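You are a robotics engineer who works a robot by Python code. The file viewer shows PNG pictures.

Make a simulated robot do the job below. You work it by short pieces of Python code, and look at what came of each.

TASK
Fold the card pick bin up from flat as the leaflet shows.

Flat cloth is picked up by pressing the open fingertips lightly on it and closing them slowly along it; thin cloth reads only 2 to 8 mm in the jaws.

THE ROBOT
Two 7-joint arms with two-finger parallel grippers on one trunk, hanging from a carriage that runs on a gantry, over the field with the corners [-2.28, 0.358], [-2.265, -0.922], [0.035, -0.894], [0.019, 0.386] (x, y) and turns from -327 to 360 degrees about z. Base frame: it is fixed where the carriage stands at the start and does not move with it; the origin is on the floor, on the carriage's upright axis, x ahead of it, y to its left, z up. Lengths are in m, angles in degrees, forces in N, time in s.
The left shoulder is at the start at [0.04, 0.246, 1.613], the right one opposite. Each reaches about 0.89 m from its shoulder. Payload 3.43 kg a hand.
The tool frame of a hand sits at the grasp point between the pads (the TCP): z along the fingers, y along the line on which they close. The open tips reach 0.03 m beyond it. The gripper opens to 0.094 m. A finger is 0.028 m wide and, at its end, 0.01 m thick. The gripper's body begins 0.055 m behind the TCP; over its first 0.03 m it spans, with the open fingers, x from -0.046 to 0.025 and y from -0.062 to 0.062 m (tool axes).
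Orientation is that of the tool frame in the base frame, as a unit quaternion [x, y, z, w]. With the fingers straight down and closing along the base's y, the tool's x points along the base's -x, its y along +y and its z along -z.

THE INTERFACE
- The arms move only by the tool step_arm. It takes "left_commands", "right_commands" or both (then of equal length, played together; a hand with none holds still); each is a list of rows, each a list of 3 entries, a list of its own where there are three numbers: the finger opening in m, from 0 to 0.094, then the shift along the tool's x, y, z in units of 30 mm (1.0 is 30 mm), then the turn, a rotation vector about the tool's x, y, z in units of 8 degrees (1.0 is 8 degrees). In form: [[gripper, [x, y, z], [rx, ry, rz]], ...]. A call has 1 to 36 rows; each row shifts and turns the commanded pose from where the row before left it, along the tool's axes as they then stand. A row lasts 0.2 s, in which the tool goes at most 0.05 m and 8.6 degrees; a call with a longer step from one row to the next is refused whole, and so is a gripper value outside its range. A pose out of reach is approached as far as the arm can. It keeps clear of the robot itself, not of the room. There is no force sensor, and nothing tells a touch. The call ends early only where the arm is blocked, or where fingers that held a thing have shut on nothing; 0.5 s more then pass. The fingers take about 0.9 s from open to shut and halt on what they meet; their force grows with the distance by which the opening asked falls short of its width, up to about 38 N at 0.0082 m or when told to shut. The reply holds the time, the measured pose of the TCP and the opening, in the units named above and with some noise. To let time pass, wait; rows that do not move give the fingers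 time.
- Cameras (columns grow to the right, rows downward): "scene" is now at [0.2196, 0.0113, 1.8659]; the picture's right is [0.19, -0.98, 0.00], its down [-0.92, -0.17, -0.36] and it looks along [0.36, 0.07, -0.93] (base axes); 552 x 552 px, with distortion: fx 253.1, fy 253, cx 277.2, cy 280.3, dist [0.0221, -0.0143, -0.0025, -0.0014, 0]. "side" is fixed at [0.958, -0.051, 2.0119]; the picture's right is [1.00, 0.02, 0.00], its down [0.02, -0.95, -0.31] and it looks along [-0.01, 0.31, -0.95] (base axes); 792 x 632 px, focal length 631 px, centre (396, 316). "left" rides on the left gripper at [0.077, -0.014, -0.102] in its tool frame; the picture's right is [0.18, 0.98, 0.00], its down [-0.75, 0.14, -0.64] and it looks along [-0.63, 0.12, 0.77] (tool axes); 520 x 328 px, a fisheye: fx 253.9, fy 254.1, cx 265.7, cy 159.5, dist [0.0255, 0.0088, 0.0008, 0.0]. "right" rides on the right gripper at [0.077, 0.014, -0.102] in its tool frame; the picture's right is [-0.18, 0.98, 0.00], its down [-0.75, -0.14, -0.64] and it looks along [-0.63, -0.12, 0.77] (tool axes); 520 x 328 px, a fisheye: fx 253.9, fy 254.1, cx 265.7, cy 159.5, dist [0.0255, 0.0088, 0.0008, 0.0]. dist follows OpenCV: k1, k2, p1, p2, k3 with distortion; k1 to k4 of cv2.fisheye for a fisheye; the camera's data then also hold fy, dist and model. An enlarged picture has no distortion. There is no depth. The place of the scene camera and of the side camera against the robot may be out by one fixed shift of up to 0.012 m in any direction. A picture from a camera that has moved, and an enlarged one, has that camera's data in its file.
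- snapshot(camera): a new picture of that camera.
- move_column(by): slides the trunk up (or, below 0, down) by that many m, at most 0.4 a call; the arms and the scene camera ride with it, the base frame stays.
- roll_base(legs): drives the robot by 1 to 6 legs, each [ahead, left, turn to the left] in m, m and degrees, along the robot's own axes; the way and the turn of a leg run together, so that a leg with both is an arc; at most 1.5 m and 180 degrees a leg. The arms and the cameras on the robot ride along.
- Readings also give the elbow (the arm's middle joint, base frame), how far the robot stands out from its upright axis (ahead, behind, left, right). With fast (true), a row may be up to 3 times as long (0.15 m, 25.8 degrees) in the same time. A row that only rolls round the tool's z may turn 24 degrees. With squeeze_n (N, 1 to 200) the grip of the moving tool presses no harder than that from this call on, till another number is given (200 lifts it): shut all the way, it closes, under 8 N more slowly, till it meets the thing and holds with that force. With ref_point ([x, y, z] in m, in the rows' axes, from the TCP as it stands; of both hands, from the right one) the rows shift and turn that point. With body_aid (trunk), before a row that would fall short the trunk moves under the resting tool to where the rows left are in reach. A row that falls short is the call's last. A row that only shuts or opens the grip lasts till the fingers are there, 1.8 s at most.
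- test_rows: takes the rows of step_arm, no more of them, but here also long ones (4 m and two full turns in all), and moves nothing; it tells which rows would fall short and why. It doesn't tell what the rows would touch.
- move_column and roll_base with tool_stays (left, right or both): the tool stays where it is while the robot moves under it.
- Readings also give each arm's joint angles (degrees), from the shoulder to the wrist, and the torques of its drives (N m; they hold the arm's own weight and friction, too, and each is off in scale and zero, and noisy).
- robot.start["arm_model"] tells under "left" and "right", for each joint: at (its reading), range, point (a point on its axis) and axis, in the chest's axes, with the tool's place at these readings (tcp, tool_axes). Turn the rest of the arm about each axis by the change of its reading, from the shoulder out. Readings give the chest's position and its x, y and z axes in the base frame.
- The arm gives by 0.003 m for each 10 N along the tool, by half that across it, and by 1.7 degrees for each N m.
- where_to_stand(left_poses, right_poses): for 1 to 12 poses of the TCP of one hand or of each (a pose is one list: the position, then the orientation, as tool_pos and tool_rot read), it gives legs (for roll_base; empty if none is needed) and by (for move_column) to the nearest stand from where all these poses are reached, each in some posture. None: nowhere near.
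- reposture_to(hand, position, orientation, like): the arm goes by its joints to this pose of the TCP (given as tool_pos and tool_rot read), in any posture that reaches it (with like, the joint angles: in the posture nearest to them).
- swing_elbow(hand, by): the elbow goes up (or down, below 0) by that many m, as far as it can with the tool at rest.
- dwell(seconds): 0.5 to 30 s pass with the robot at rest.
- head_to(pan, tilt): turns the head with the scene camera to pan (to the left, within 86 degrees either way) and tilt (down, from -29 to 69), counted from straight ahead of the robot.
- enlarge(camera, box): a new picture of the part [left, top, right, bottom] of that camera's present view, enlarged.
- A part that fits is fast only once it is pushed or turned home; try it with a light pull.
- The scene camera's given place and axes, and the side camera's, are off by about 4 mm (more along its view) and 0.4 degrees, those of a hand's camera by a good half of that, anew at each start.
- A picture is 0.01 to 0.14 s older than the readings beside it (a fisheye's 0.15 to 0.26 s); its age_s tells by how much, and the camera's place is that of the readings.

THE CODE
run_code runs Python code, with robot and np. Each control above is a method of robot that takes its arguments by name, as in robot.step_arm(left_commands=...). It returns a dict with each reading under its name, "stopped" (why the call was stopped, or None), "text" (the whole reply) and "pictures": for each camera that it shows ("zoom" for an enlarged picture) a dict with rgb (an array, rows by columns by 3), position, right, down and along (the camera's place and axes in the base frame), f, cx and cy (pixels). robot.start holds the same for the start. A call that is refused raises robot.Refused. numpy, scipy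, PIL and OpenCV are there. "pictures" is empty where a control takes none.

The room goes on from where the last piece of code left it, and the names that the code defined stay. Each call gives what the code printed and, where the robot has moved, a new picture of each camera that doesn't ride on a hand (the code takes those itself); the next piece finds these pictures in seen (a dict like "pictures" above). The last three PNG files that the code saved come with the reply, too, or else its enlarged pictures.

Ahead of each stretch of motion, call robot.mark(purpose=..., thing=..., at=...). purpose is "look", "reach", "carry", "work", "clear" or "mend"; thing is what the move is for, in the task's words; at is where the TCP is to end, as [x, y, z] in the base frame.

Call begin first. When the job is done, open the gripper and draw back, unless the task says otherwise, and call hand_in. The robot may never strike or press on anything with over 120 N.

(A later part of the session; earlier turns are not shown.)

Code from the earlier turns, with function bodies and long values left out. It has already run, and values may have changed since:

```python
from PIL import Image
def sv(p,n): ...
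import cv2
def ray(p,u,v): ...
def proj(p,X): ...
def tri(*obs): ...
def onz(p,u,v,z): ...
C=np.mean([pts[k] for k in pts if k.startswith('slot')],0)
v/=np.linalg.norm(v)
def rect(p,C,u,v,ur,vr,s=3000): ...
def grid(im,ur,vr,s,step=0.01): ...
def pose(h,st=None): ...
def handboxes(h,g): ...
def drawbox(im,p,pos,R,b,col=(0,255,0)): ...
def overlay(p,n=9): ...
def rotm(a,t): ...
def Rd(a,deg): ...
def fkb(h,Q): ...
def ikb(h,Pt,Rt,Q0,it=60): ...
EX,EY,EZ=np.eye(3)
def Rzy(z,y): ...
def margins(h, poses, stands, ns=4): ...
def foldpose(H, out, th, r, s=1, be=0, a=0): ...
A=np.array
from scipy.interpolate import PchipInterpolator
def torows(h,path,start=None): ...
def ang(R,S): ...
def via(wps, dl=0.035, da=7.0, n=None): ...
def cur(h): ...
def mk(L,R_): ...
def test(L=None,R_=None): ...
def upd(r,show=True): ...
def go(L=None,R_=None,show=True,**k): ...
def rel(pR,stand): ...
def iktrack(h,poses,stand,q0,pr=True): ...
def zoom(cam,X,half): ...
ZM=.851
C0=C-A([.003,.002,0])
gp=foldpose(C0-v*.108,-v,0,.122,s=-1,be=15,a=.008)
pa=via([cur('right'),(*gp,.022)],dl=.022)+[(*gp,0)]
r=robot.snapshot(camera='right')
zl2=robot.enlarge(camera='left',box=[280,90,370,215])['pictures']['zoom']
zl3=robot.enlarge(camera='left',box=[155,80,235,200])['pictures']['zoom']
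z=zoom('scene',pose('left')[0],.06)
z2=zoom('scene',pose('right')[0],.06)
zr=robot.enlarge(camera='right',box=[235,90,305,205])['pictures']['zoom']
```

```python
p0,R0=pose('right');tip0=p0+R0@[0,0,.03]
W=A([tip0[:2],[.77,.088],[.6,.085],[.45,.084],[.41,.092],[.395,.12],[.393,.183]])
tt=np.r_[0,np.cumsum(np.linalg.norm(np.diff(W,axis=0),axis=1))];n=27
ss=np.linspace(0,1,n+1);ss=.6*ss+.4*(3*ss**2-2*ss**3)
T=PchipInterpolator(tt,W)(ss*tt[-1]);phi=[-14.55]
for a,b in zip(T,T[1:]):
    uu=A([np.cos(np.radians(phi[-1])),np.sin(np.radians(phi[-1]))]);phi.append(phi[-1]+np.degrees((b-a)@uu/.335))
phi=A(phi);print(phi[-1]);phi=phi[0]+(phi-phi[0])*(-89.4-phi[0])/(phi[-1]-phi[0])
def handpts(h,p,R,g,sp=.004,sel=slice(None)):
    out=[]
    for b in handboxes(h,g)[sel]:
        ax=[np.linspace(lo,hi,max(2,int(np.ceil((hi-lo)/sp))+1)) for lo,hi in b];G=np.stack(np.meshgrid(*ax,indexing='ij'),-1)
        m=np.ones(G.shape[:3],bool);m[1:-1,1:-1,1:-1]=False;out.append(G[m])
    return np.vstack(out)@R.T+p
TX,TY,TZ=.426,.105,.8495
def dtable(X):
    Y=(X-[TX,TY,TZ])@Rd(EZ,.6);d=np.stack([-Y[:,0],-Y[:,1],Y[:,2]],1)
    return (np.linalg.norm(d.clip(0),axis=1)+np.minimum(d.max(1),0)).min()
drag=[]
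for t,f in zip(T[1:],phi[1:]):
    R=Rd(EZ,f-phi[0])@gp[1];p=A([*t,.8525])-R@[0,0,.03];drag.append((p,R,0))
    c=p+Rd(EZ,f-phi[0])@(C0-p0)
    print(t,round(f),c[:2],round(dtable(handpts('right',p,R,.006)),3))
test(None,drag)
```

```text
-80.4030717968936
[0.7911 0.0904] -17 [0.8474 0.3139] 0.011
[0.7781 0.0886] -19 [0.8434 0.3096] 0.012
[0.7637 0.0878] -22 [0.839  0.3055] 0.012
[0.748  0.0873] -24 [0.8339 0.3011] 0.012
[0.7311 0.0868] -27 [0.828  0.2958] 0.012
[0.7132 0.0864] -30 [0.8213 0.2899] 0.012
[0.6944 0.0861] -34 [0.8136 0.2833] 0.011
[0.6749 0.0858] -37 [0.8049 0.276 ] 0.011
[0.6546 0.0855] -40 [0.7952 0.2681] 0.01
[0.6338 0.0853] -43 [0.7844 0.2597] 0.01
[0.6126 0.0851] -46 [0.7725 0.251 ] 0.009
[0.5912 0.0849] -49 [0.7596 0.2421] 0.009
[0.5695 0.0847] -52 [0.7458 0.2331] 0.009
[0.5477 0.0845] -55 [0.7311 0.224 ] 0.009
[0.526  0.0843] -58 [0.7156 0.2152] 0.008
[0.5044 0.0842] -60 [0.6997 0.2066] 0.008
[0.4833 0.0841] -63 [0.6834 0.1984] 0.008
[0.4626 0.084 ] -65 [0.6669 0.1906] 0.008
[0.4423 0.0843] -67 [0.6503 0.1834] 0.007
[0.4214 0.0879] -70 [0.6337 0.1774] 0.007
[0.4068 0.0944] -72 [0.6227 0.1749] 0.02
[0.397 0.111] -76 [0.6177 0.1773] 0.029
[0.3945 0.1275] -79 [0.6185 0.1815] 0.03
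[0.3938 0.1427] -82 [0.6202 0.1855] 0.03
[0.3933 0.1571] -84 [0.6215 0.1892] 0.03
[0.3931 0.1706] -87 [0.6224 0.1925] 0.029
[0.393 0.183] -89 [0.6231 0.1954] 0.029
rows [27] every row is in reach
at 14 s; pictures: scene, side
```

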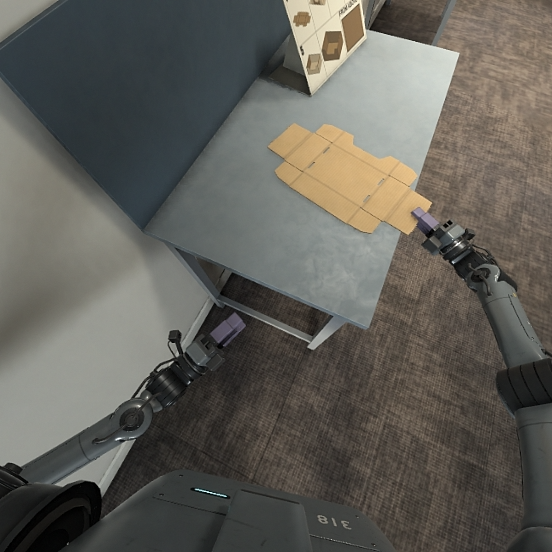

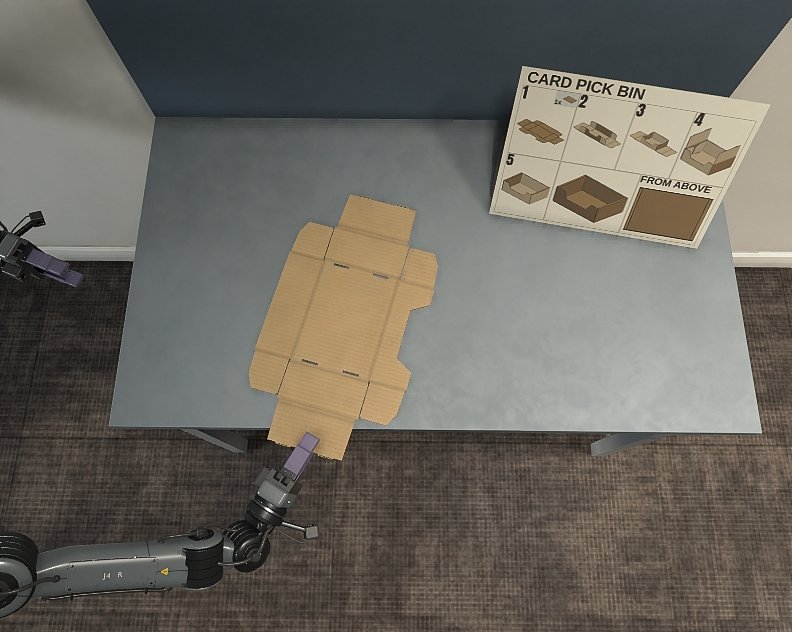

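```python
drag=[(p-A([0,.003,0])*(i<21),R,g) for i,(p,R,g) in enumerate(drag)]
robot.mark(purpose="carry",thing="card pick bin blank",at=drag[-1][0].tolist())
go(None,drag[:16])
def panels(c,phi,f=0,b=0,ears=(0,0,0,0),N=(0,0,0),F=(0,0,0)):
    # ears: front-near, front-far, back-near, back-far ; N: v<0 end, F: v>0 end
    out={};mm=lambda L:A([[x,y,0] for x,y in L])/1000.
    def rot(X,p,a,t): return (X-A(p)/1000.)@Rd(a,t).T+A(p)/1000.
    out['base']=mm([(-77,-108),(77,-108),(77,108),(-77,108)])
    for su in(1,-1):
        for sv_ in(1,-1): out['slot%d%d'%(su,sv_)]=mm([(su*24.5,sv_*99.5),(su*56.5,sv_*99.5),(su*56.5,sv_*104.3),(su*24.5,sv_*104.3)])
    for nm,su,t,es in(('f',1,f,ears[:2]),('b',-1,b,ears[2:])):
        w=[(77,-105),(149.3,-105),(149.3,-70),(115.5,-50),(115.5,50),(149.3,70),(149.3,105),(77,105)] if su>0 else [(-77,-105),(-149.3,-105),(-149.3,105),(-77,105)]
        out[nm]=rot(mm(w),[su*77,0,0],-su*EY,t)
        for sv_,e in zip((-1,1),es):
            X=mm([(su*x,sv_*y) for x,y in[(79.7,105),(147,105),(144,152.5),(131.5,177.3),(83.5,177.3),(79.7,173.5)]])
            out[nm+('N' if sv_<0 else 'F')]=rot(rot(X,[0,sv_*105,0],sv_*EX,e),[su*77,0,0],-su*EY,t)
    for nm,sv_,T in(('N',-1,N),('F',1,F)):
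        o=mm([(-78,sv_*108),(78,sv_*108),(78,sv_*182),(-78,sv_*182)]);tp=mm([(-74,sv_*182),(74,sv_*182),(74,sv_*188.2),(-74,sv_*188.2)]);i=mm([(-73.7,sv_*188.2),(73.7,sv_*188.2),(71,sv_*259),(-71,sv_*259)])
        h=lambda X,k:rot(X,[0,sv_*(108,182,188.2)[k],0],sv_*EX,T[k])
        out[nm+'o']=h(o,0);out[nm+'t']=h(h(tp,1),0);out[nm+'i']=h(h(h(i,2),1),0)
    return {k:X@Rd(EZ,phi).T+c for k,X in out.items()}
DS=A([.003,.002,0])
def fix(z,cam):
    z=dict(z)
    if cam=='side': z['position']=z['position']-DS
    if cam=='scene': z['position']=z['position']-A([.0025,-.002,0.002])
    return z
def drawp(z,pn,im=None,col=(255,0,0)):
    im=z['rgb'].copy() if im is None else im
    for k,X in pn.items():
        if ((X-z['position'])@z['along']).min()>.02: cv2.polylines(im,[np.round(proj(z,X)*16).astype(np.int32)],True,col,1,cv2.LINE_AA,4)
    return im
p,R=pose('right');c=p+R@R0.T@(C0-p0);c[2]=.852
z=fix(zoom('side',c,.22),'side');Image.fromarray(drawp(z,panels(c,phi[16]),overlay(z,6))).save('a.png')
```

```text
t 18.0 base [0.0147, 0.1838, 14.9] chest [0.0167, 0.1843, 1.2185]
left [0.2778, 0.4039, 0.8564] g 0.0488 q [-38.2, 43.3, -27.4, 124.6, 14.2, 16.7, -74.6] tq [-1.63, 4.5, 3.36, 10.65, 0.32, 0.94, 0.0] el [-0.1963, 0.6135, 0.998]
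right [0.4718, 0.0736, 0.8525] g 0.0059 q [-21.9, 33.1, -38.2, 116.8, 47.5, 0.2, -75.5] tq [4.08, 4.65, 3.45, 7.78, 0.57, 1.17, 0.1] el [0.077, -0.2271, 0.9374]
 err right [-3.6 -0.   0. ] mm [-0.2 -0.  -0.1]
at 18 s; pictures: scene, side, a.png
```

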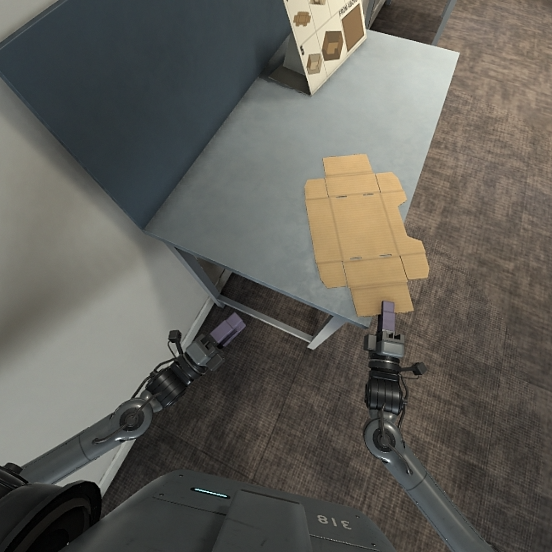

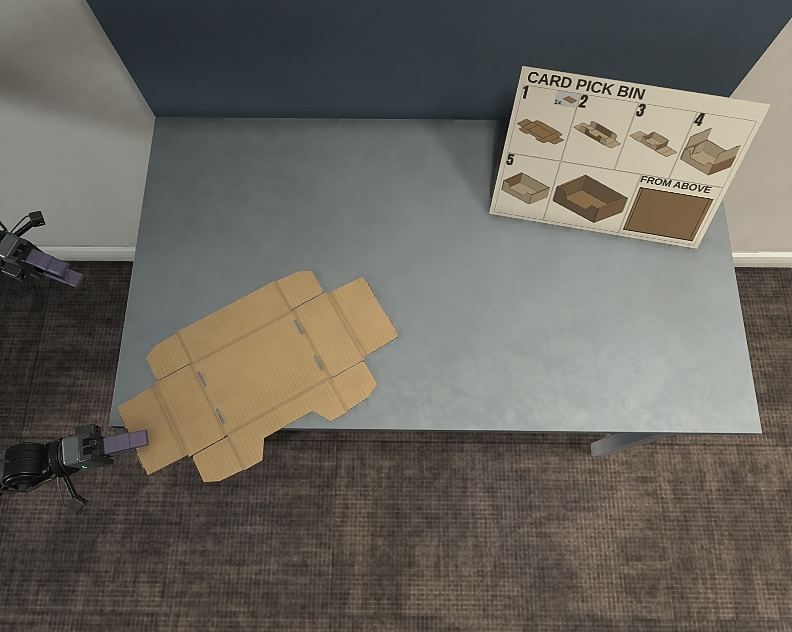

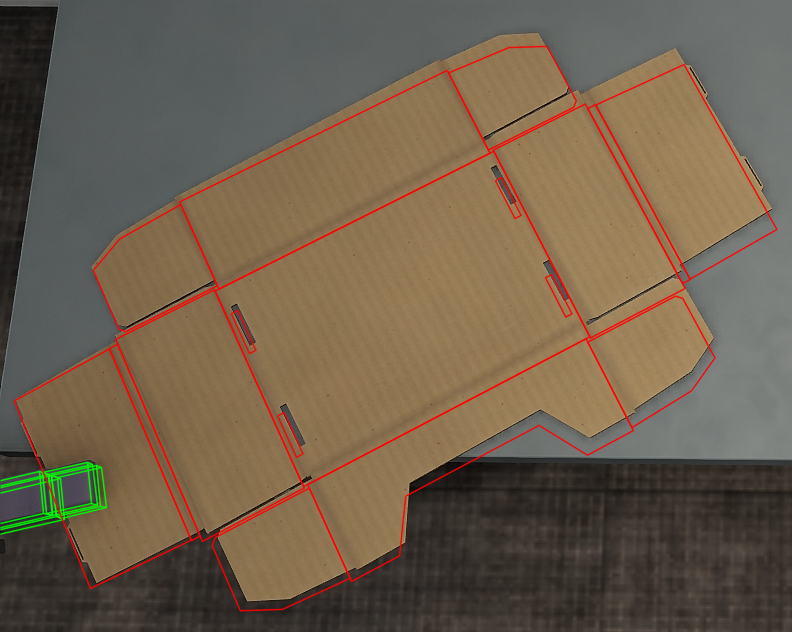

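```python
d2=[]
for i,(p,R,g) in enumerate(drag[16:]):
    tip=p+R@[0,0,.03];R=Rd(EZ,-2.5*(i+1)/11)@R;d2.append((tip-R@[0,0,.03],R,0))
go(None,d2)
p,R=pose('right');c=A([.623,.195,.852])
z=fix(zoom('side',c,.22),'side');Image.fromarray(drawp(z,panels(c,-89.4),overlay(z,6))).save('a.png')
```

```text
t 21.1 base [0.0147, 0.1837, 14.9] chest [0.0167, 0.1839, 1.2187]
left [0.279, 0.4039, 0.8567] g 0.0488 q [-38.2, 43.3, -27.4, 124.5, 14.2, 16.8, -74.6] tq [-1.22, 5.64, 3.06, 10.39, 0.29, 0.98, 0.02] el [-0.1947, 0.6133, 0.9998]
right [0.3655, 0.1919, 0.8532] g 0.0059 q [-19.7, -7.7, -54.4, 97.6, 82.3, 20.1, -94.1] tq [1.65, -8.26, -2.46, 6.6, -0.07, 1.22, 0.08] el [0.0069, 0.0015, 0.9026]
 err right [1.2 0.2 0.7] mm [ 0.1 -0.2  0.3]
at 21 s; pictures: scene, side, a.png
```

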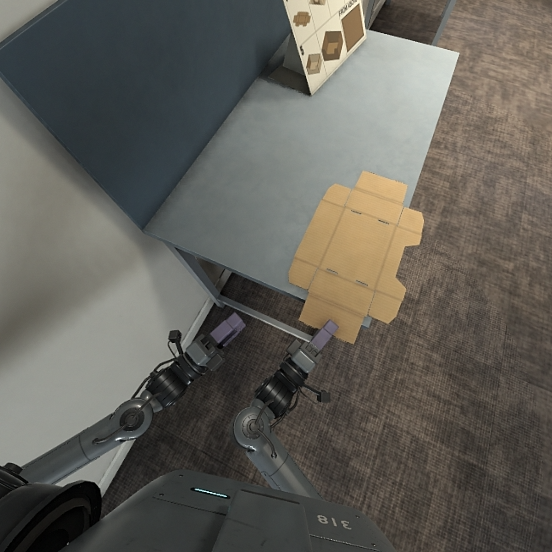

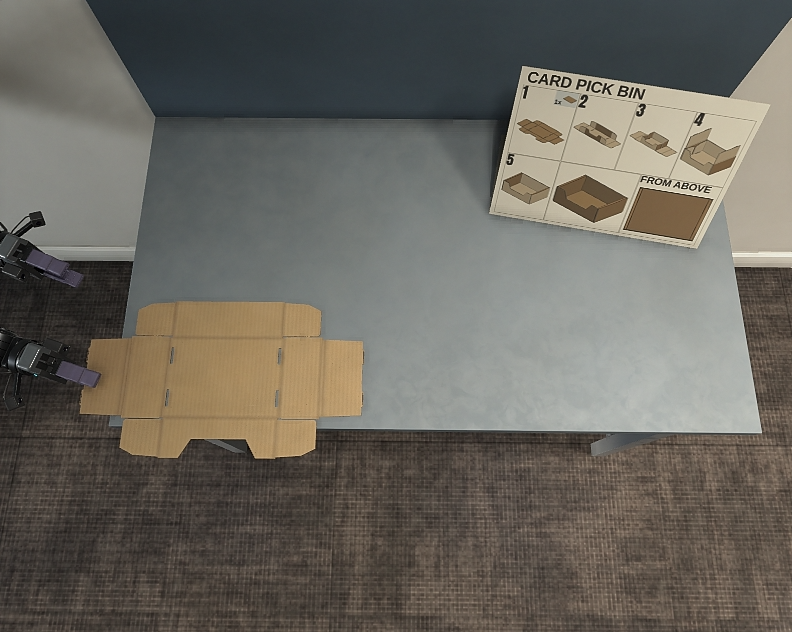

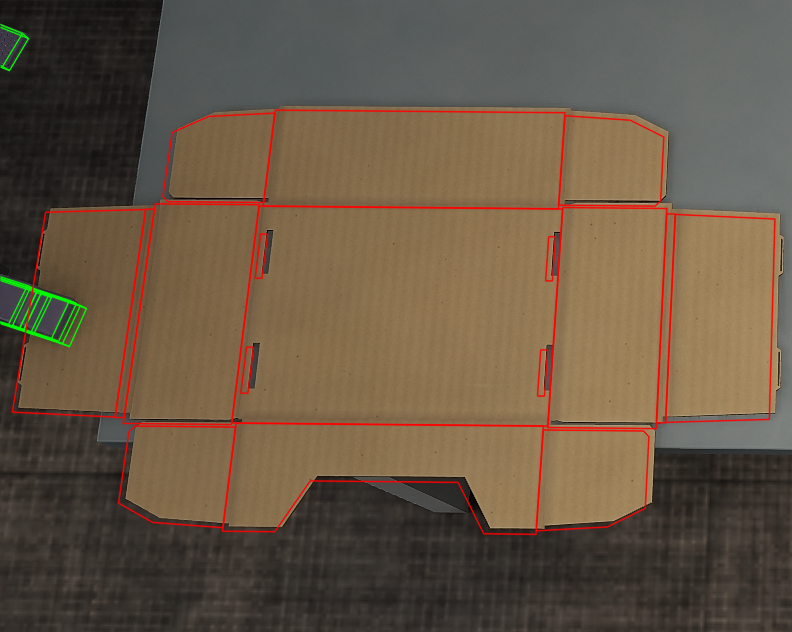

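```python
from scipy.optimize import least_squares
def fitslots(z,px,c,phi,zz=.852):
    uv=A([[-.0405,-.1019],[.0405,-.1019],[-.0405,.1019],[.0405,.1019]])
    X=A([onz(z,*q,zz)[:2] for q in px if q is not None]);uv=uv[[q is not None for q in px]]
    s=least_squares(lambda x:(uv@Rd(EZ,x[2])[:2,:2].T+x[:2]-X).ravel(),[c[0],c[1],phi]);print(s.x,np.abs(s.fun).max());return A([*s.x[:2],ZM]),s.x[2]
c,ph=fitslots(z,[(267.5,251.5),(254,365.5),(556,254),(548,368)],c,-89.4)
def UV(ph): return Rd(EZ,ph)[:,0],Rd(EZ,ph)[:,1]
u_,v_=UV(ph);H=c+u_*.077
fp=lambda t,r=.027,a=-.072:foldpose(H,u_,t,r,s=-1,be=20,a=a)
def tp(tip,R,g,*a): return (A(tip,float)-R@[0,0,.03],R,g,*a)
Rg=fp(0)[1];p,R=pose('right')
pa=[(p,R,.04)]+via([(p,R,.04),tp([.395,.11,.852],Rd(EZ,20)@R,.04),tp([.43,.075,.852],Rd(EZ,42)@R,.04),tp([.51,.07,.852],Rd(EZ,-14)@Rg,.035),(*fp(0),.025)],da=8)
print([round(dtable(handpts('right',*x)),3) for x in pa])
test(None,pa+[(*fp(t),0) for t in (0,20,40,60,80,100,120,135)])
```

```text
[  0.6272   0.198  -89.3436] 0.0004453044648153881
[np.float64(0.027), np.float64(0.028), np.float64(0.03), np.float64(0.03), np.float64(0.022), np.float64(0.017), np.float64(0.02), np.float64(0.024), np.float64(0.027), np.float64(0.028), np.float64(0.023), np.float64(0.008)]
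rows [20] every row is in reach
at 21 s; pictures: scene, side
```

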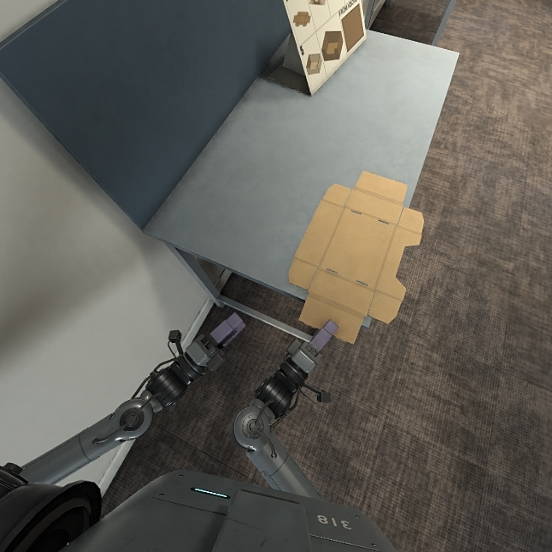

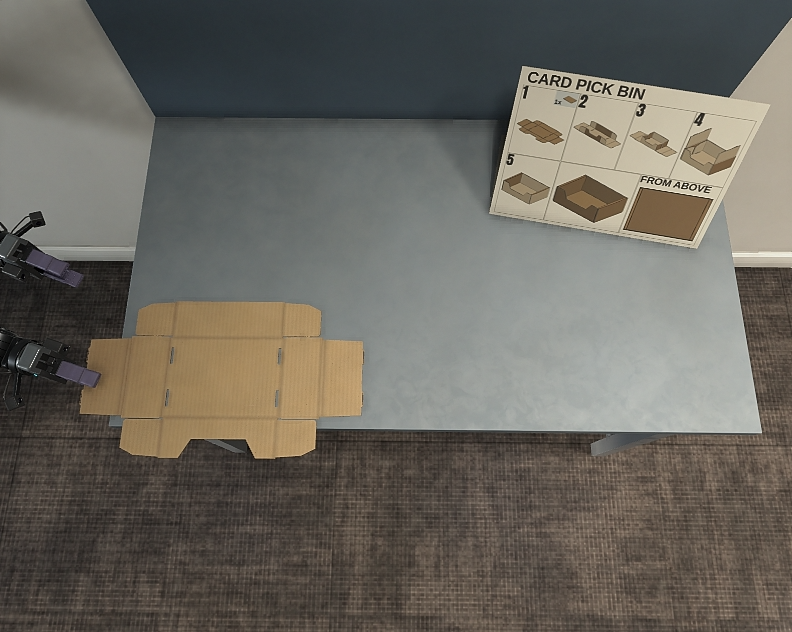

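```python
from scipy.spatial import cKDTree
def panpts(pn,sp=.002,skip=()):
    out=[];lab=[]
    for k,X in pn.items():
        if k.startswith('slot') or k in skip: continue
        e1=X[1]-X[0];e1/=np.linalg.norm(e1);nn=np.cross(e1,X[-1]-X[0]);nn/=np.linalg.norm(nn);e2=np.cross(nn,e1)
        q=np.stack([(X-X[0])@e1,(X-X[0])@e2],1);lo=q.min(0);qi=np.round((q-lo)/sp).astype(np.int32)
        m=np.zeros((qi[:,1].max()+1,qi[:,0].max()+1),np.uint8);cv2.fillPoly(m,[qi],1);yy,xx=np.nonzero(m)
        Y=X[0]+np.outer(xx*sp+lo[0],e1)+np.outer(yy*sp+lo[1],e2);out.append(Y);lab+=[k]*len(Y)
    return np.vstack(out),lab
def clear(h,path,pn,skip=(),sel=slice(None)):
    X,lab=panpts(pn,skip=skip);T=cKDTree(X);o=[]
    for w in path:
        Hh=handpts(h,w[0],w[1],max(w[2],.006),sel=sel);d,i=T.query(Hh,distance_upper_bound=.06);j=d.argmin()
        o.append(('%d%s'%(d[j]*1000,lab[i[j]]) if d[j]<1 else '-')+'/%d'%(dtable(Hh)*1000))
    print(h,' '.join(o));return o
o=clear('right',pa,panels(c,ph))
import re
assert min(int(re.match(r'\d+',x).group()) for x in o)>=9
robot.mark(purpose="reach",thing="front wall of the card pick bin",at=fp(0)[0].tolist())
go(None,pa)
z=fix(zoom('side',c,.2),'side');Image.fromarray(drawp(z,panels(c+EZ*.001,ph),overlay(z,6))).save('a.png')
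zr=robot.enlarge(camera='right',box=[190,30,360,200])['pictures']['zoom'];Image.fromarray(np.hstack([zr['rgb'],drawp(zr,panels(c,ph))])).save('b.png')
```

```text
right 17Ni/26 18Ni/28 18Ni/30 20Ni/29 30Ni/21 28fN/16 19fN/20 17fN/24 17fN/26 16fN/28 14f/22 12f/8
t 25.2 base [0.0147, 0.1838, 14.9] chest [0.0166, 0.1842, 1.2189]
left [0.2789, 0.4043, 0.8566] g 0.0488 q [-38.2, 43.3, -27.4, 124.5, 14.2, 16.8, -74.6] tq [-1.35, 5.36, 3.34, 10.43, 0.33, 0.97, -0.01] el [-0.1947, 0.6133, 0.9998]
right [0.5449, 0.0658, 0.8514] g 0.0247 q [5.6, 58.9, -41.5, 94.0, 1.5, 38.8, -44.3] tq [10.93, 11.61, 8.29, 4.72, 1.34, 0.67, 0.11] el [0.2275, -0.3019, 1.0301]
 err right [-1.5  0.9  0.4] mm [ 0.2 -0.  -0.2]
at 25 s; pictures: scene, side, a.png, b.png
```

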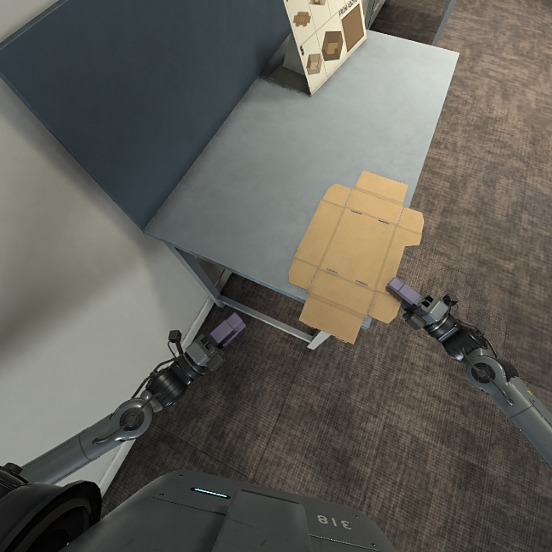

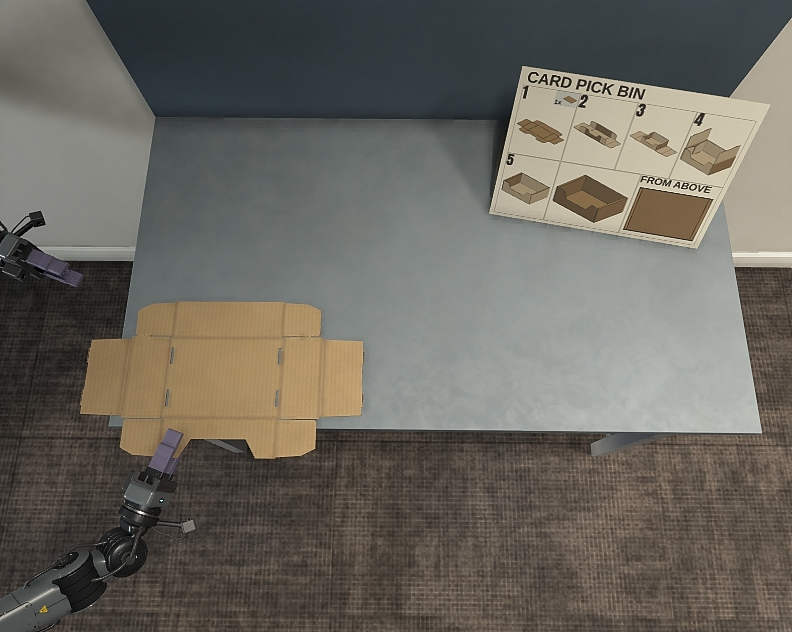

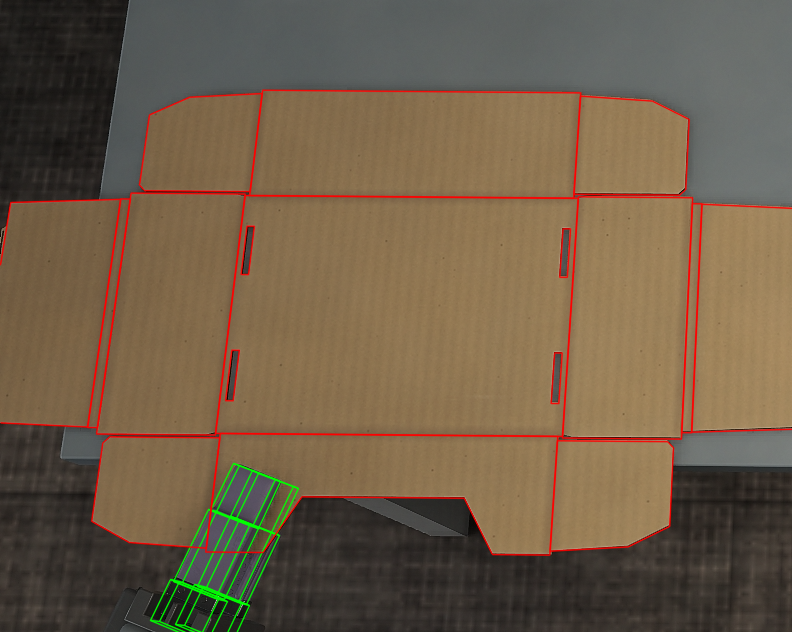

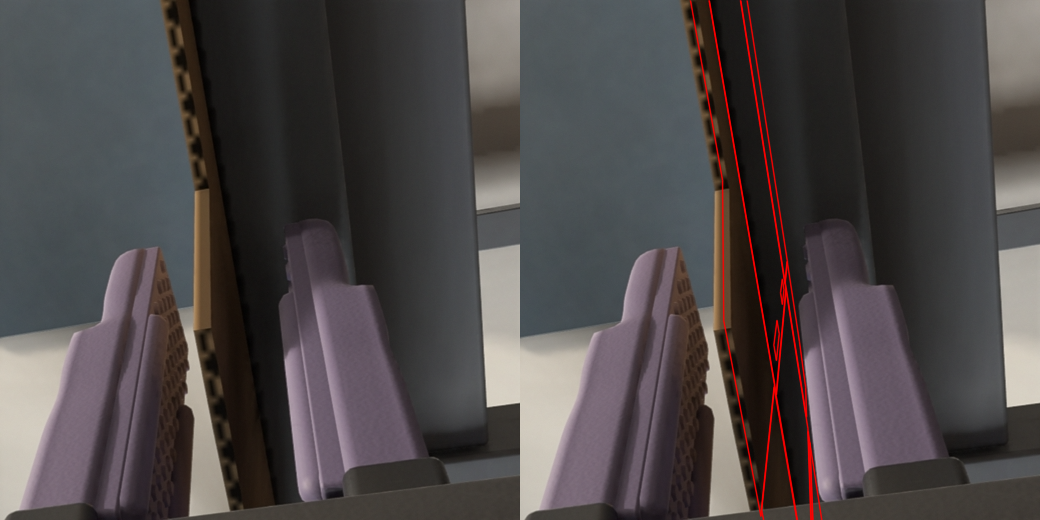

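```python
def arc(p,R,Hp,ax,angs,g=0,lift=None):
    o=[]
    for i,t in enumerate(angs):
        M=Rd(ax,t);o.append((Hp+M@(p-Hp)+(0 if lift is None else lift*min(1,(i+1)/3)),M@R,g))
    return o
def steps(a,b,d=8.): return list(np.linspace(a,b,int(np.ceil(abs(b-a)/d))+1)[1:])
ZM=.8512;H[2]=ZM
pg,Rg=pose('right');axf=np.cross(u_,EZ)
pa=[(pg,Rg,0)]+arc(pg,Rg,H,axf,steps(0,115,7.5),lift=EZ*.001)
clear('right',pa[-3:],panels(c,ph,f=115),skip=('f','fN','fF'));test(None,pa)
robot.mark(purpose="work",thing="front wall of the card pick bin",at=pa[-1][0].tolist())
go(None,pa)
def views(c,pn=None,half=.17,hands=('right',),box=None):
    global zS,zC,zH
    zS=fix(zoom('side',c+EZ*.03,half),'side');zC=fix(zoom('scene',c+EZ*.03,half*1.15),'scene');zH={}
    Image.fromarray(drawp(zS,pn) if pn else zS['rgb']).save('a.png');Image.fromarray(np.hstack([zC['rgb'],drawp(zC,pn)]) if pn else zC['rgb']).save('b.png')
    ims=[]
    for h in hands:
        zH[h]=robot.snapshot(camera=h)['pictures'][h];ims.append(cv2.resize(zH[h]['rgb'],None,fx=1.5,fy=1.5,interpolation=cv2.INTER_CUBIC))
    if ims: Image.fromarray(np.hstack(ims)).save('c.png')
views(c,panels(c,ph,f=115),hands=('left','right'))
```

```text
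right 19base/21 17base/18 14base/16
rows [17] every row is in reach
t 29.7 base [0.0147, 0.1837, 14.9] chest [0.017, 0.1843, 1.2184]
left [0.279, 0.4032, 0.8567] g 0.0488 q [-38.3, 43.2, -27.3, 124.6, 14.1, 16.7, -74.6] tq [-1.81, 5.8, 3.43, 10.58, 0.2, 0.9, 0.04] el [-0.1966, 0.6106, 0.9996]
right [0.545, 0.1433, 0.9023] g 0.0064 q [103.5, 10.5, -124.6, 97.2, -83.5, -7.5, 4.7] tq [19.82, 1.93, 6.08, -2.13, -0.94, 0.17, 0.0] el [0.4504, 0.0062, 1.2844]
 err right [1.  0.1 1. ] mm [ 0.  -0.  -0.3]
at 30 s; pictures: scene, side, a.png, b.png, c.png
```

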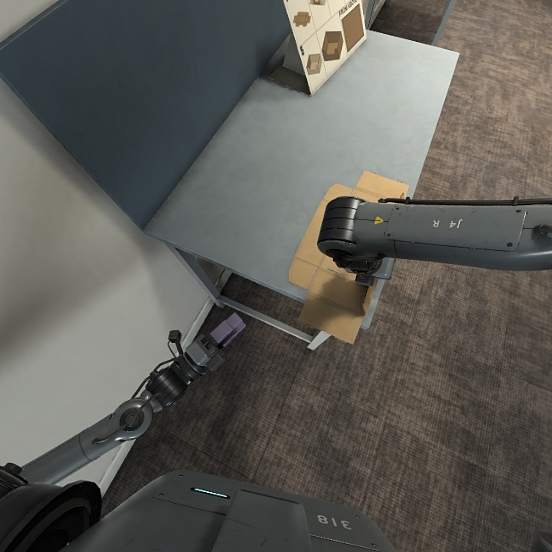

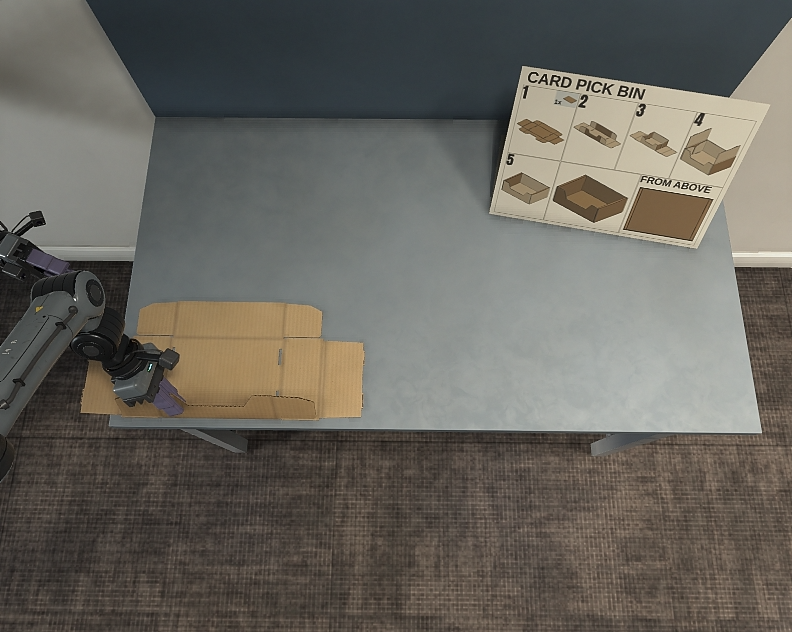

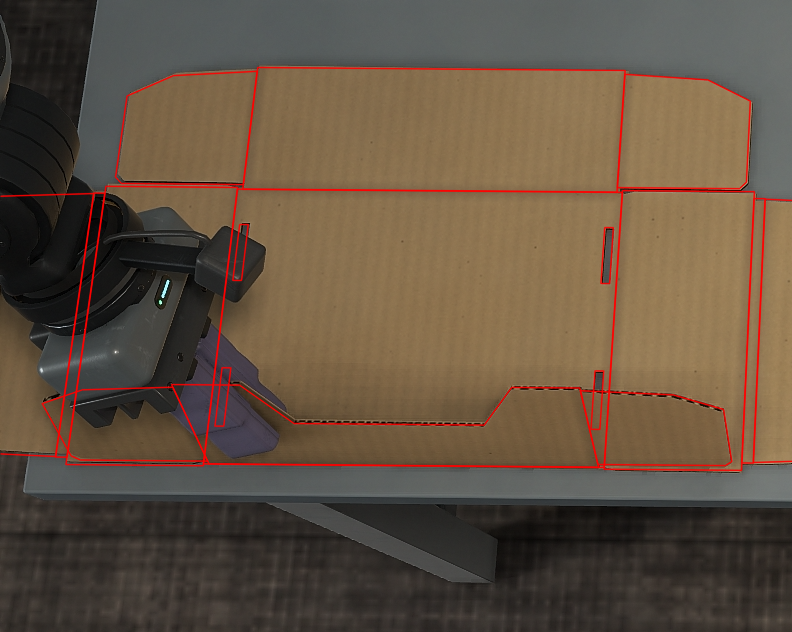

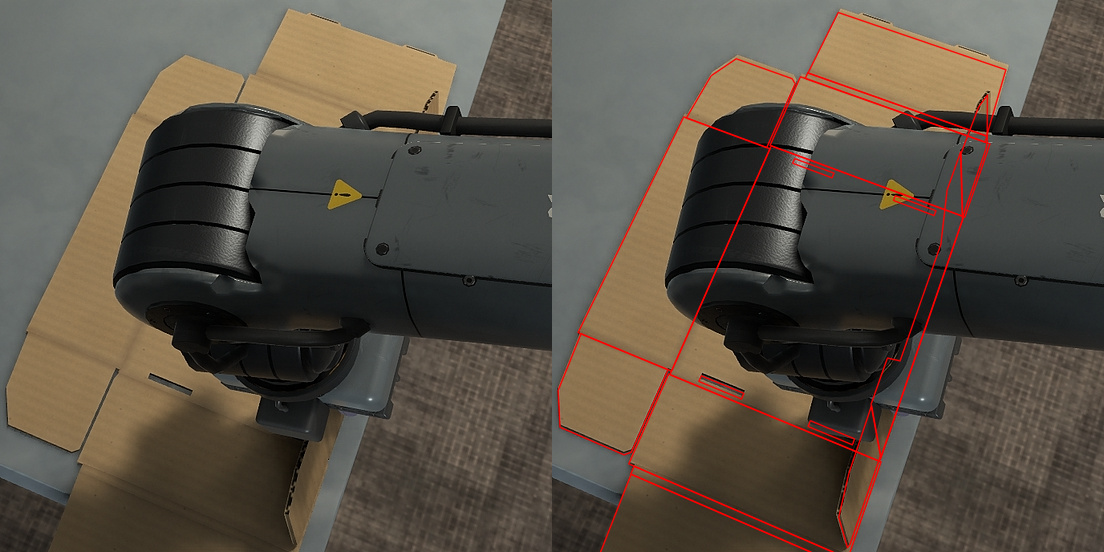

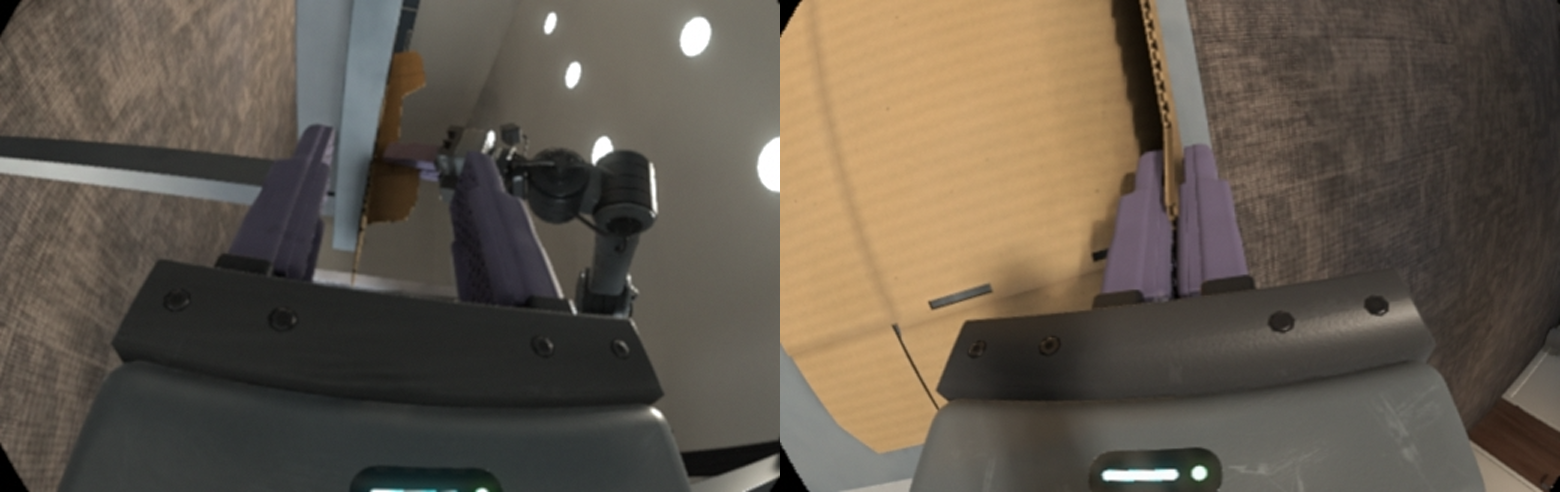

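```python
pa=[(p+EZ*.0005,R,g) for p,R,g in arc(pg,Rg,H,axf,steps(115,90,7.5))]
go(None,pa)
views(c,panels(c,ph,f=90),hands=())
zl=robot.enlarge(camera='left',box=[190,10,350,200])['pictures']['zoom'];Image.fromarray(np.hstack([zl['rgb'],drawp(zl,panels(c,ph,f=90))])).save('c.png')
```

```text
t 31.2 base [0.0147, 0.1838, 14.9] chest [0.0162, 0.1864, 1.2205]
left [0.2791, 0.4027, 0.8566] g 0.0488 q [-38.3, 43.1, -27.3, 124.4, 14.0, 16.8, -74.6] tq [-1.4, 4.56, 3.17, 10.83, 0.33, 0.94, -0.01] el [-0.1949, 0.6108, 1.0029]
right [0.5466, 0.12, 0.9069] g 0.0064 q [107.0, 34.5, -123.4, 113.5, -62.9, -16.2, -0.5] tq [15.54, -1.19, 6.77, -1.4, 0.13, 0.27, 0.07] el [0.436, -0.1336, 1.2892]
 err right [ 2.3 -0.3  0.9] mm [-0.1  0.3  0.4]
at 31 s; pictures: scene, side, a.png, b.png, c.png
```

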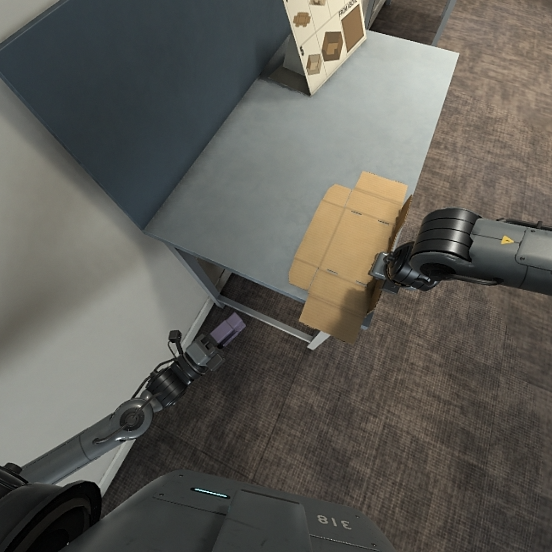

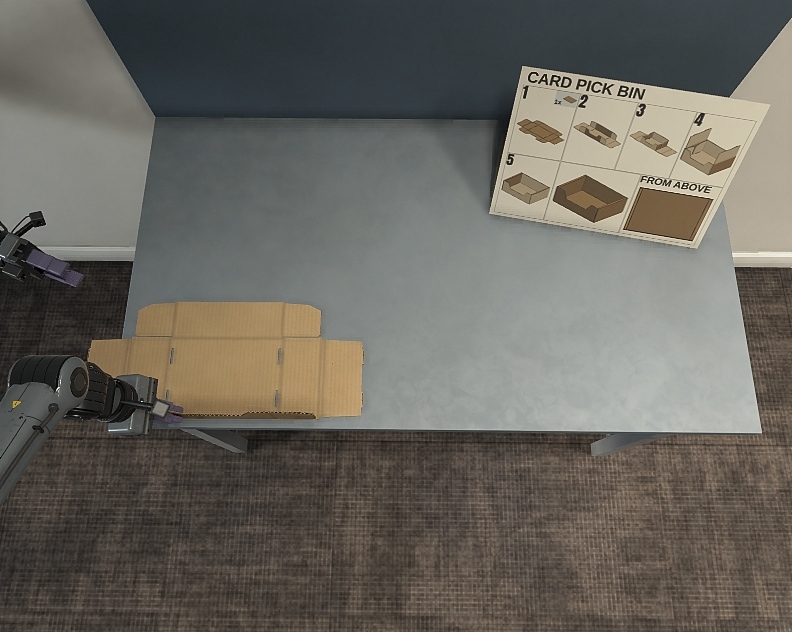

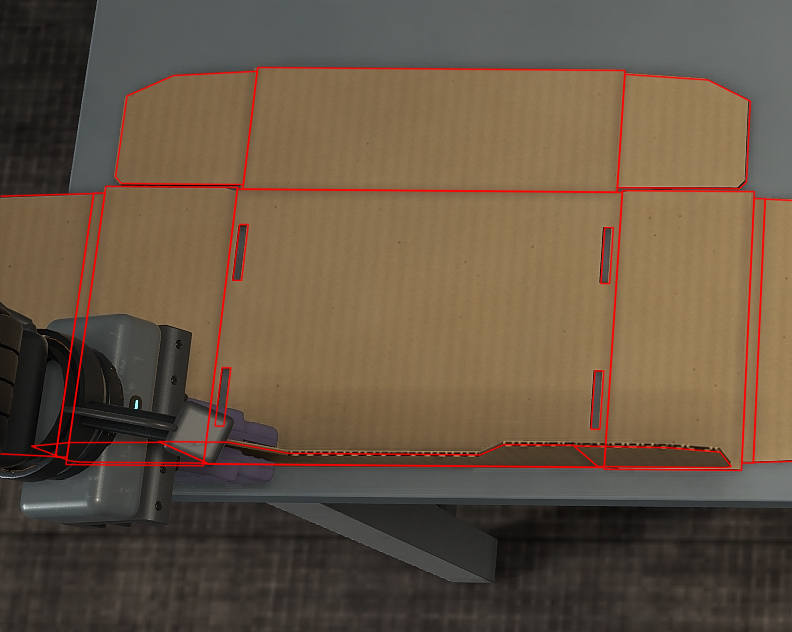

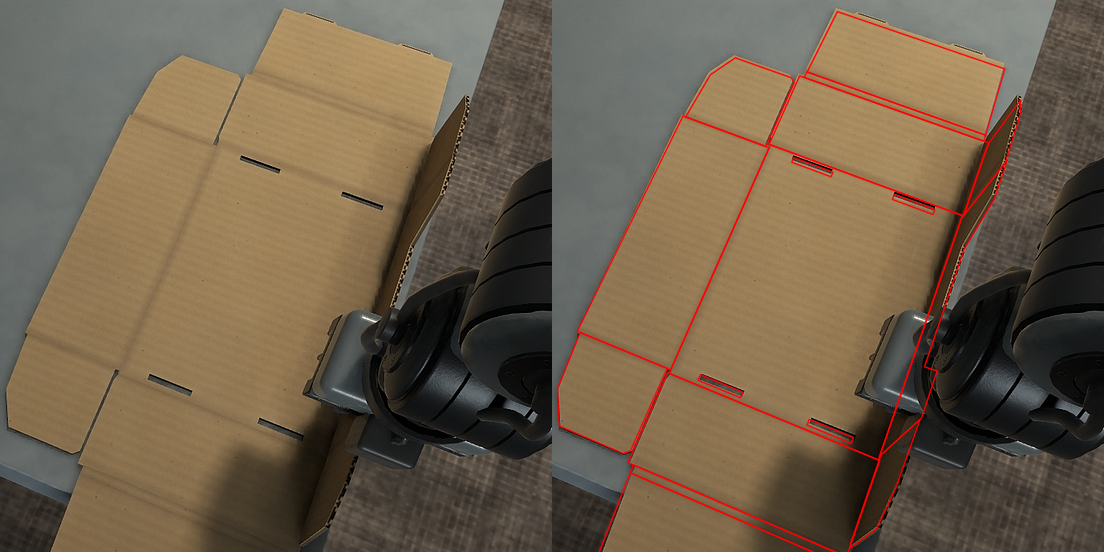

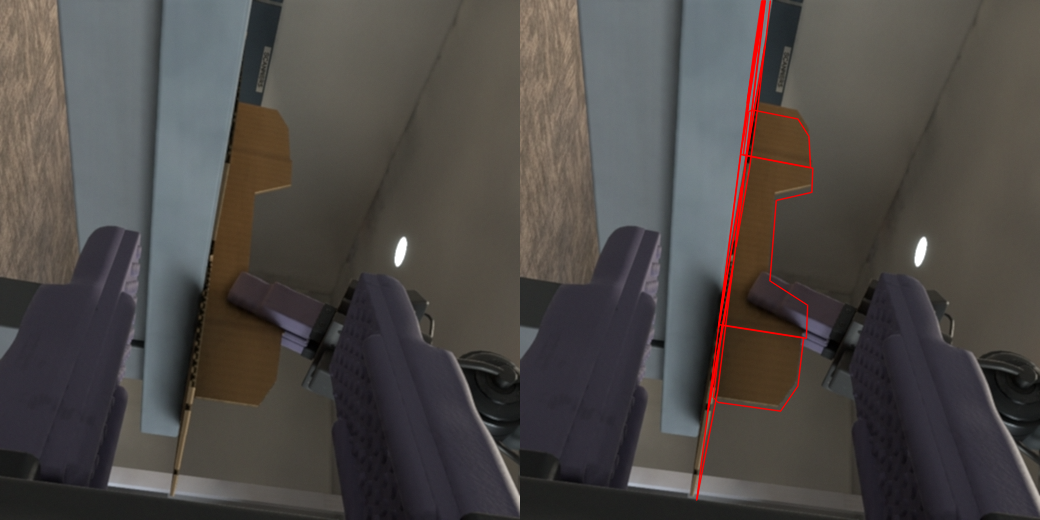

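```python
p,R=pose('right');go(None,[(p,R,.05)])
views(c,panels(c,ph,f=90),hands=('right',))
```

```text
t 33.1 base [0.0147, 0.1838, 14.9] chest [0.0158, 0.1866, 1.2205]
left [0.2786, 0.4031, 0.8567] g 0.0488 q [-38.3, 43.1, -27.3, 124.4, 14.0, 16.8, -74.6] tq [-1.48, 4.81, 3.3, 10.66, 0.28, 1.0, 0.0] el [-0.1949, 0.6108, 1.0029]
right [0.5446, 0.1189, 0.9042] g 0.0499 q [106.5, 34.5, -123.4, 113.4, -62.9, -16.5, -0.4] tq [19.71, -0.16, 8.41, -1.64, 0.0, -0.38, 0.11] el [0.44, -0.1336, 1.2869]
 err right [-2.  -1.1 -2.7] mm [-0.2  0.2 -0.2]
at 33 s; pictures: scene, side, a.png, b.png, c.png
```

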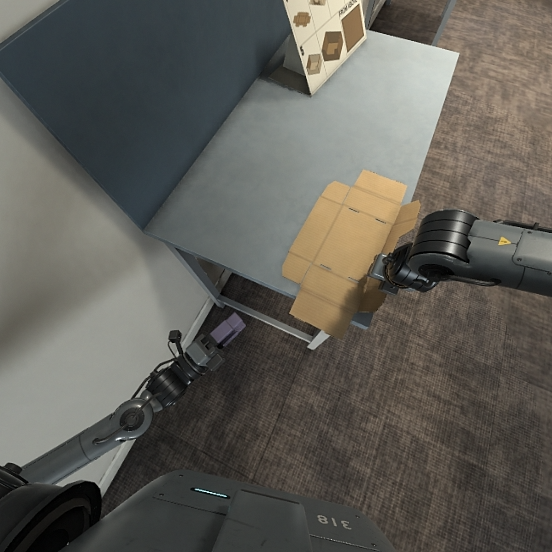

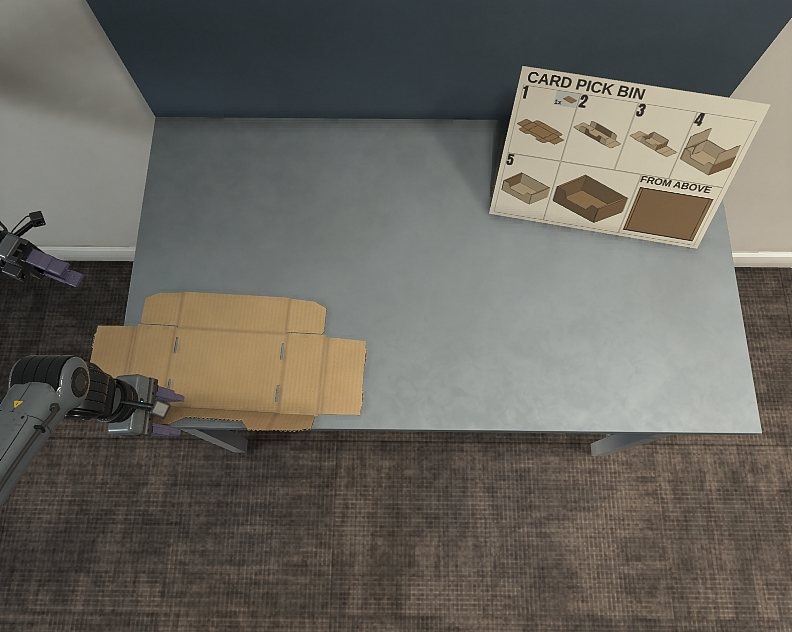

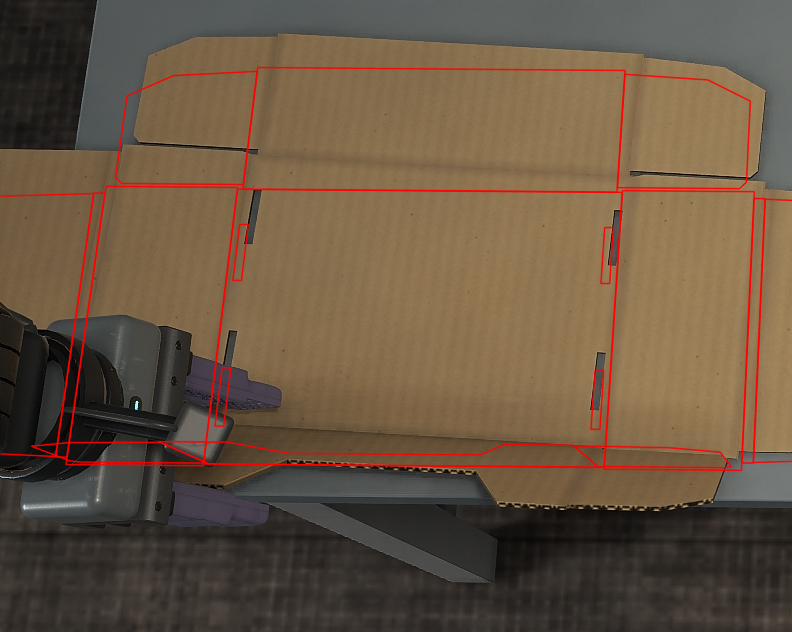

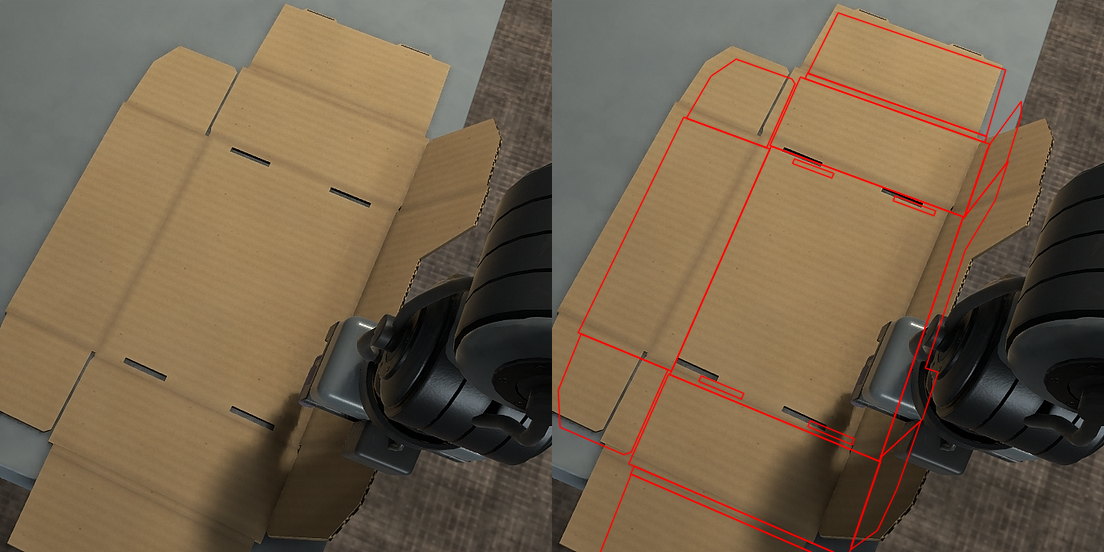

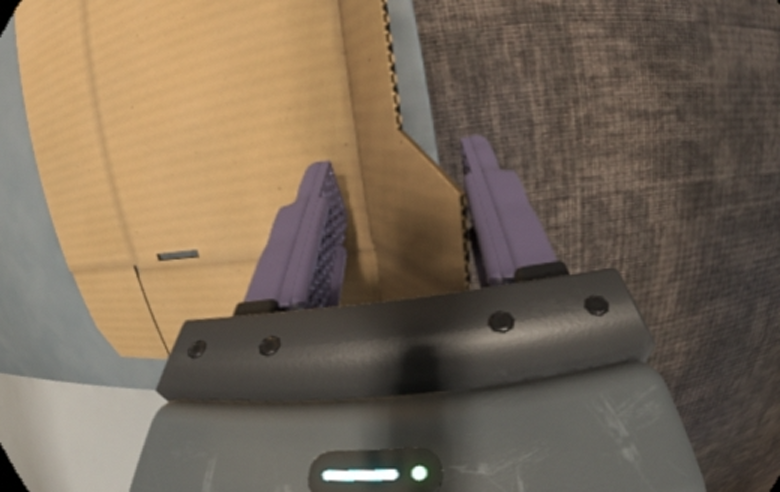

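```python
c,ph=fitslots(zS,[(253,216),None,(615.5,237),(598.5,380.5)],c,ph)
def fitang(z,key,idx,px,f0,**kw):
    def res(x):
        return (proj(z,f0(x)[key][idx])-A(px)).ravel()
    return res
s=least_squares(lambda x:(proj(zS,panels(c,ph,f=x[0])['f'][[3,4,5]])-A([(289,461),(476,473),(499,503)])).ravel(),[55]);print(s.x,s.fun);fa=s.x[0]
pn=panels(c,ph,f=fa)
Image.fromarray(drawp(zS,pn)).save('a.png')
zr=robot.enlarge(camera='right',box=[260,90,380,210])['pictures']['zoom'];Image.fromarray(np.hstack([zr['rgb'],drawp(zr,pn)])).save('b.png')
clear('right',[cur('right')],pn)
```

```text
[  0.6297   0.2133 -92.2617] 0.00027468433821287164
[56.3718] [-2.3906  0.1142  0.2867 -0.5009 -1.466   0.2742]
right 5f/21
at 33 s; pictures: a.png, b.png
```

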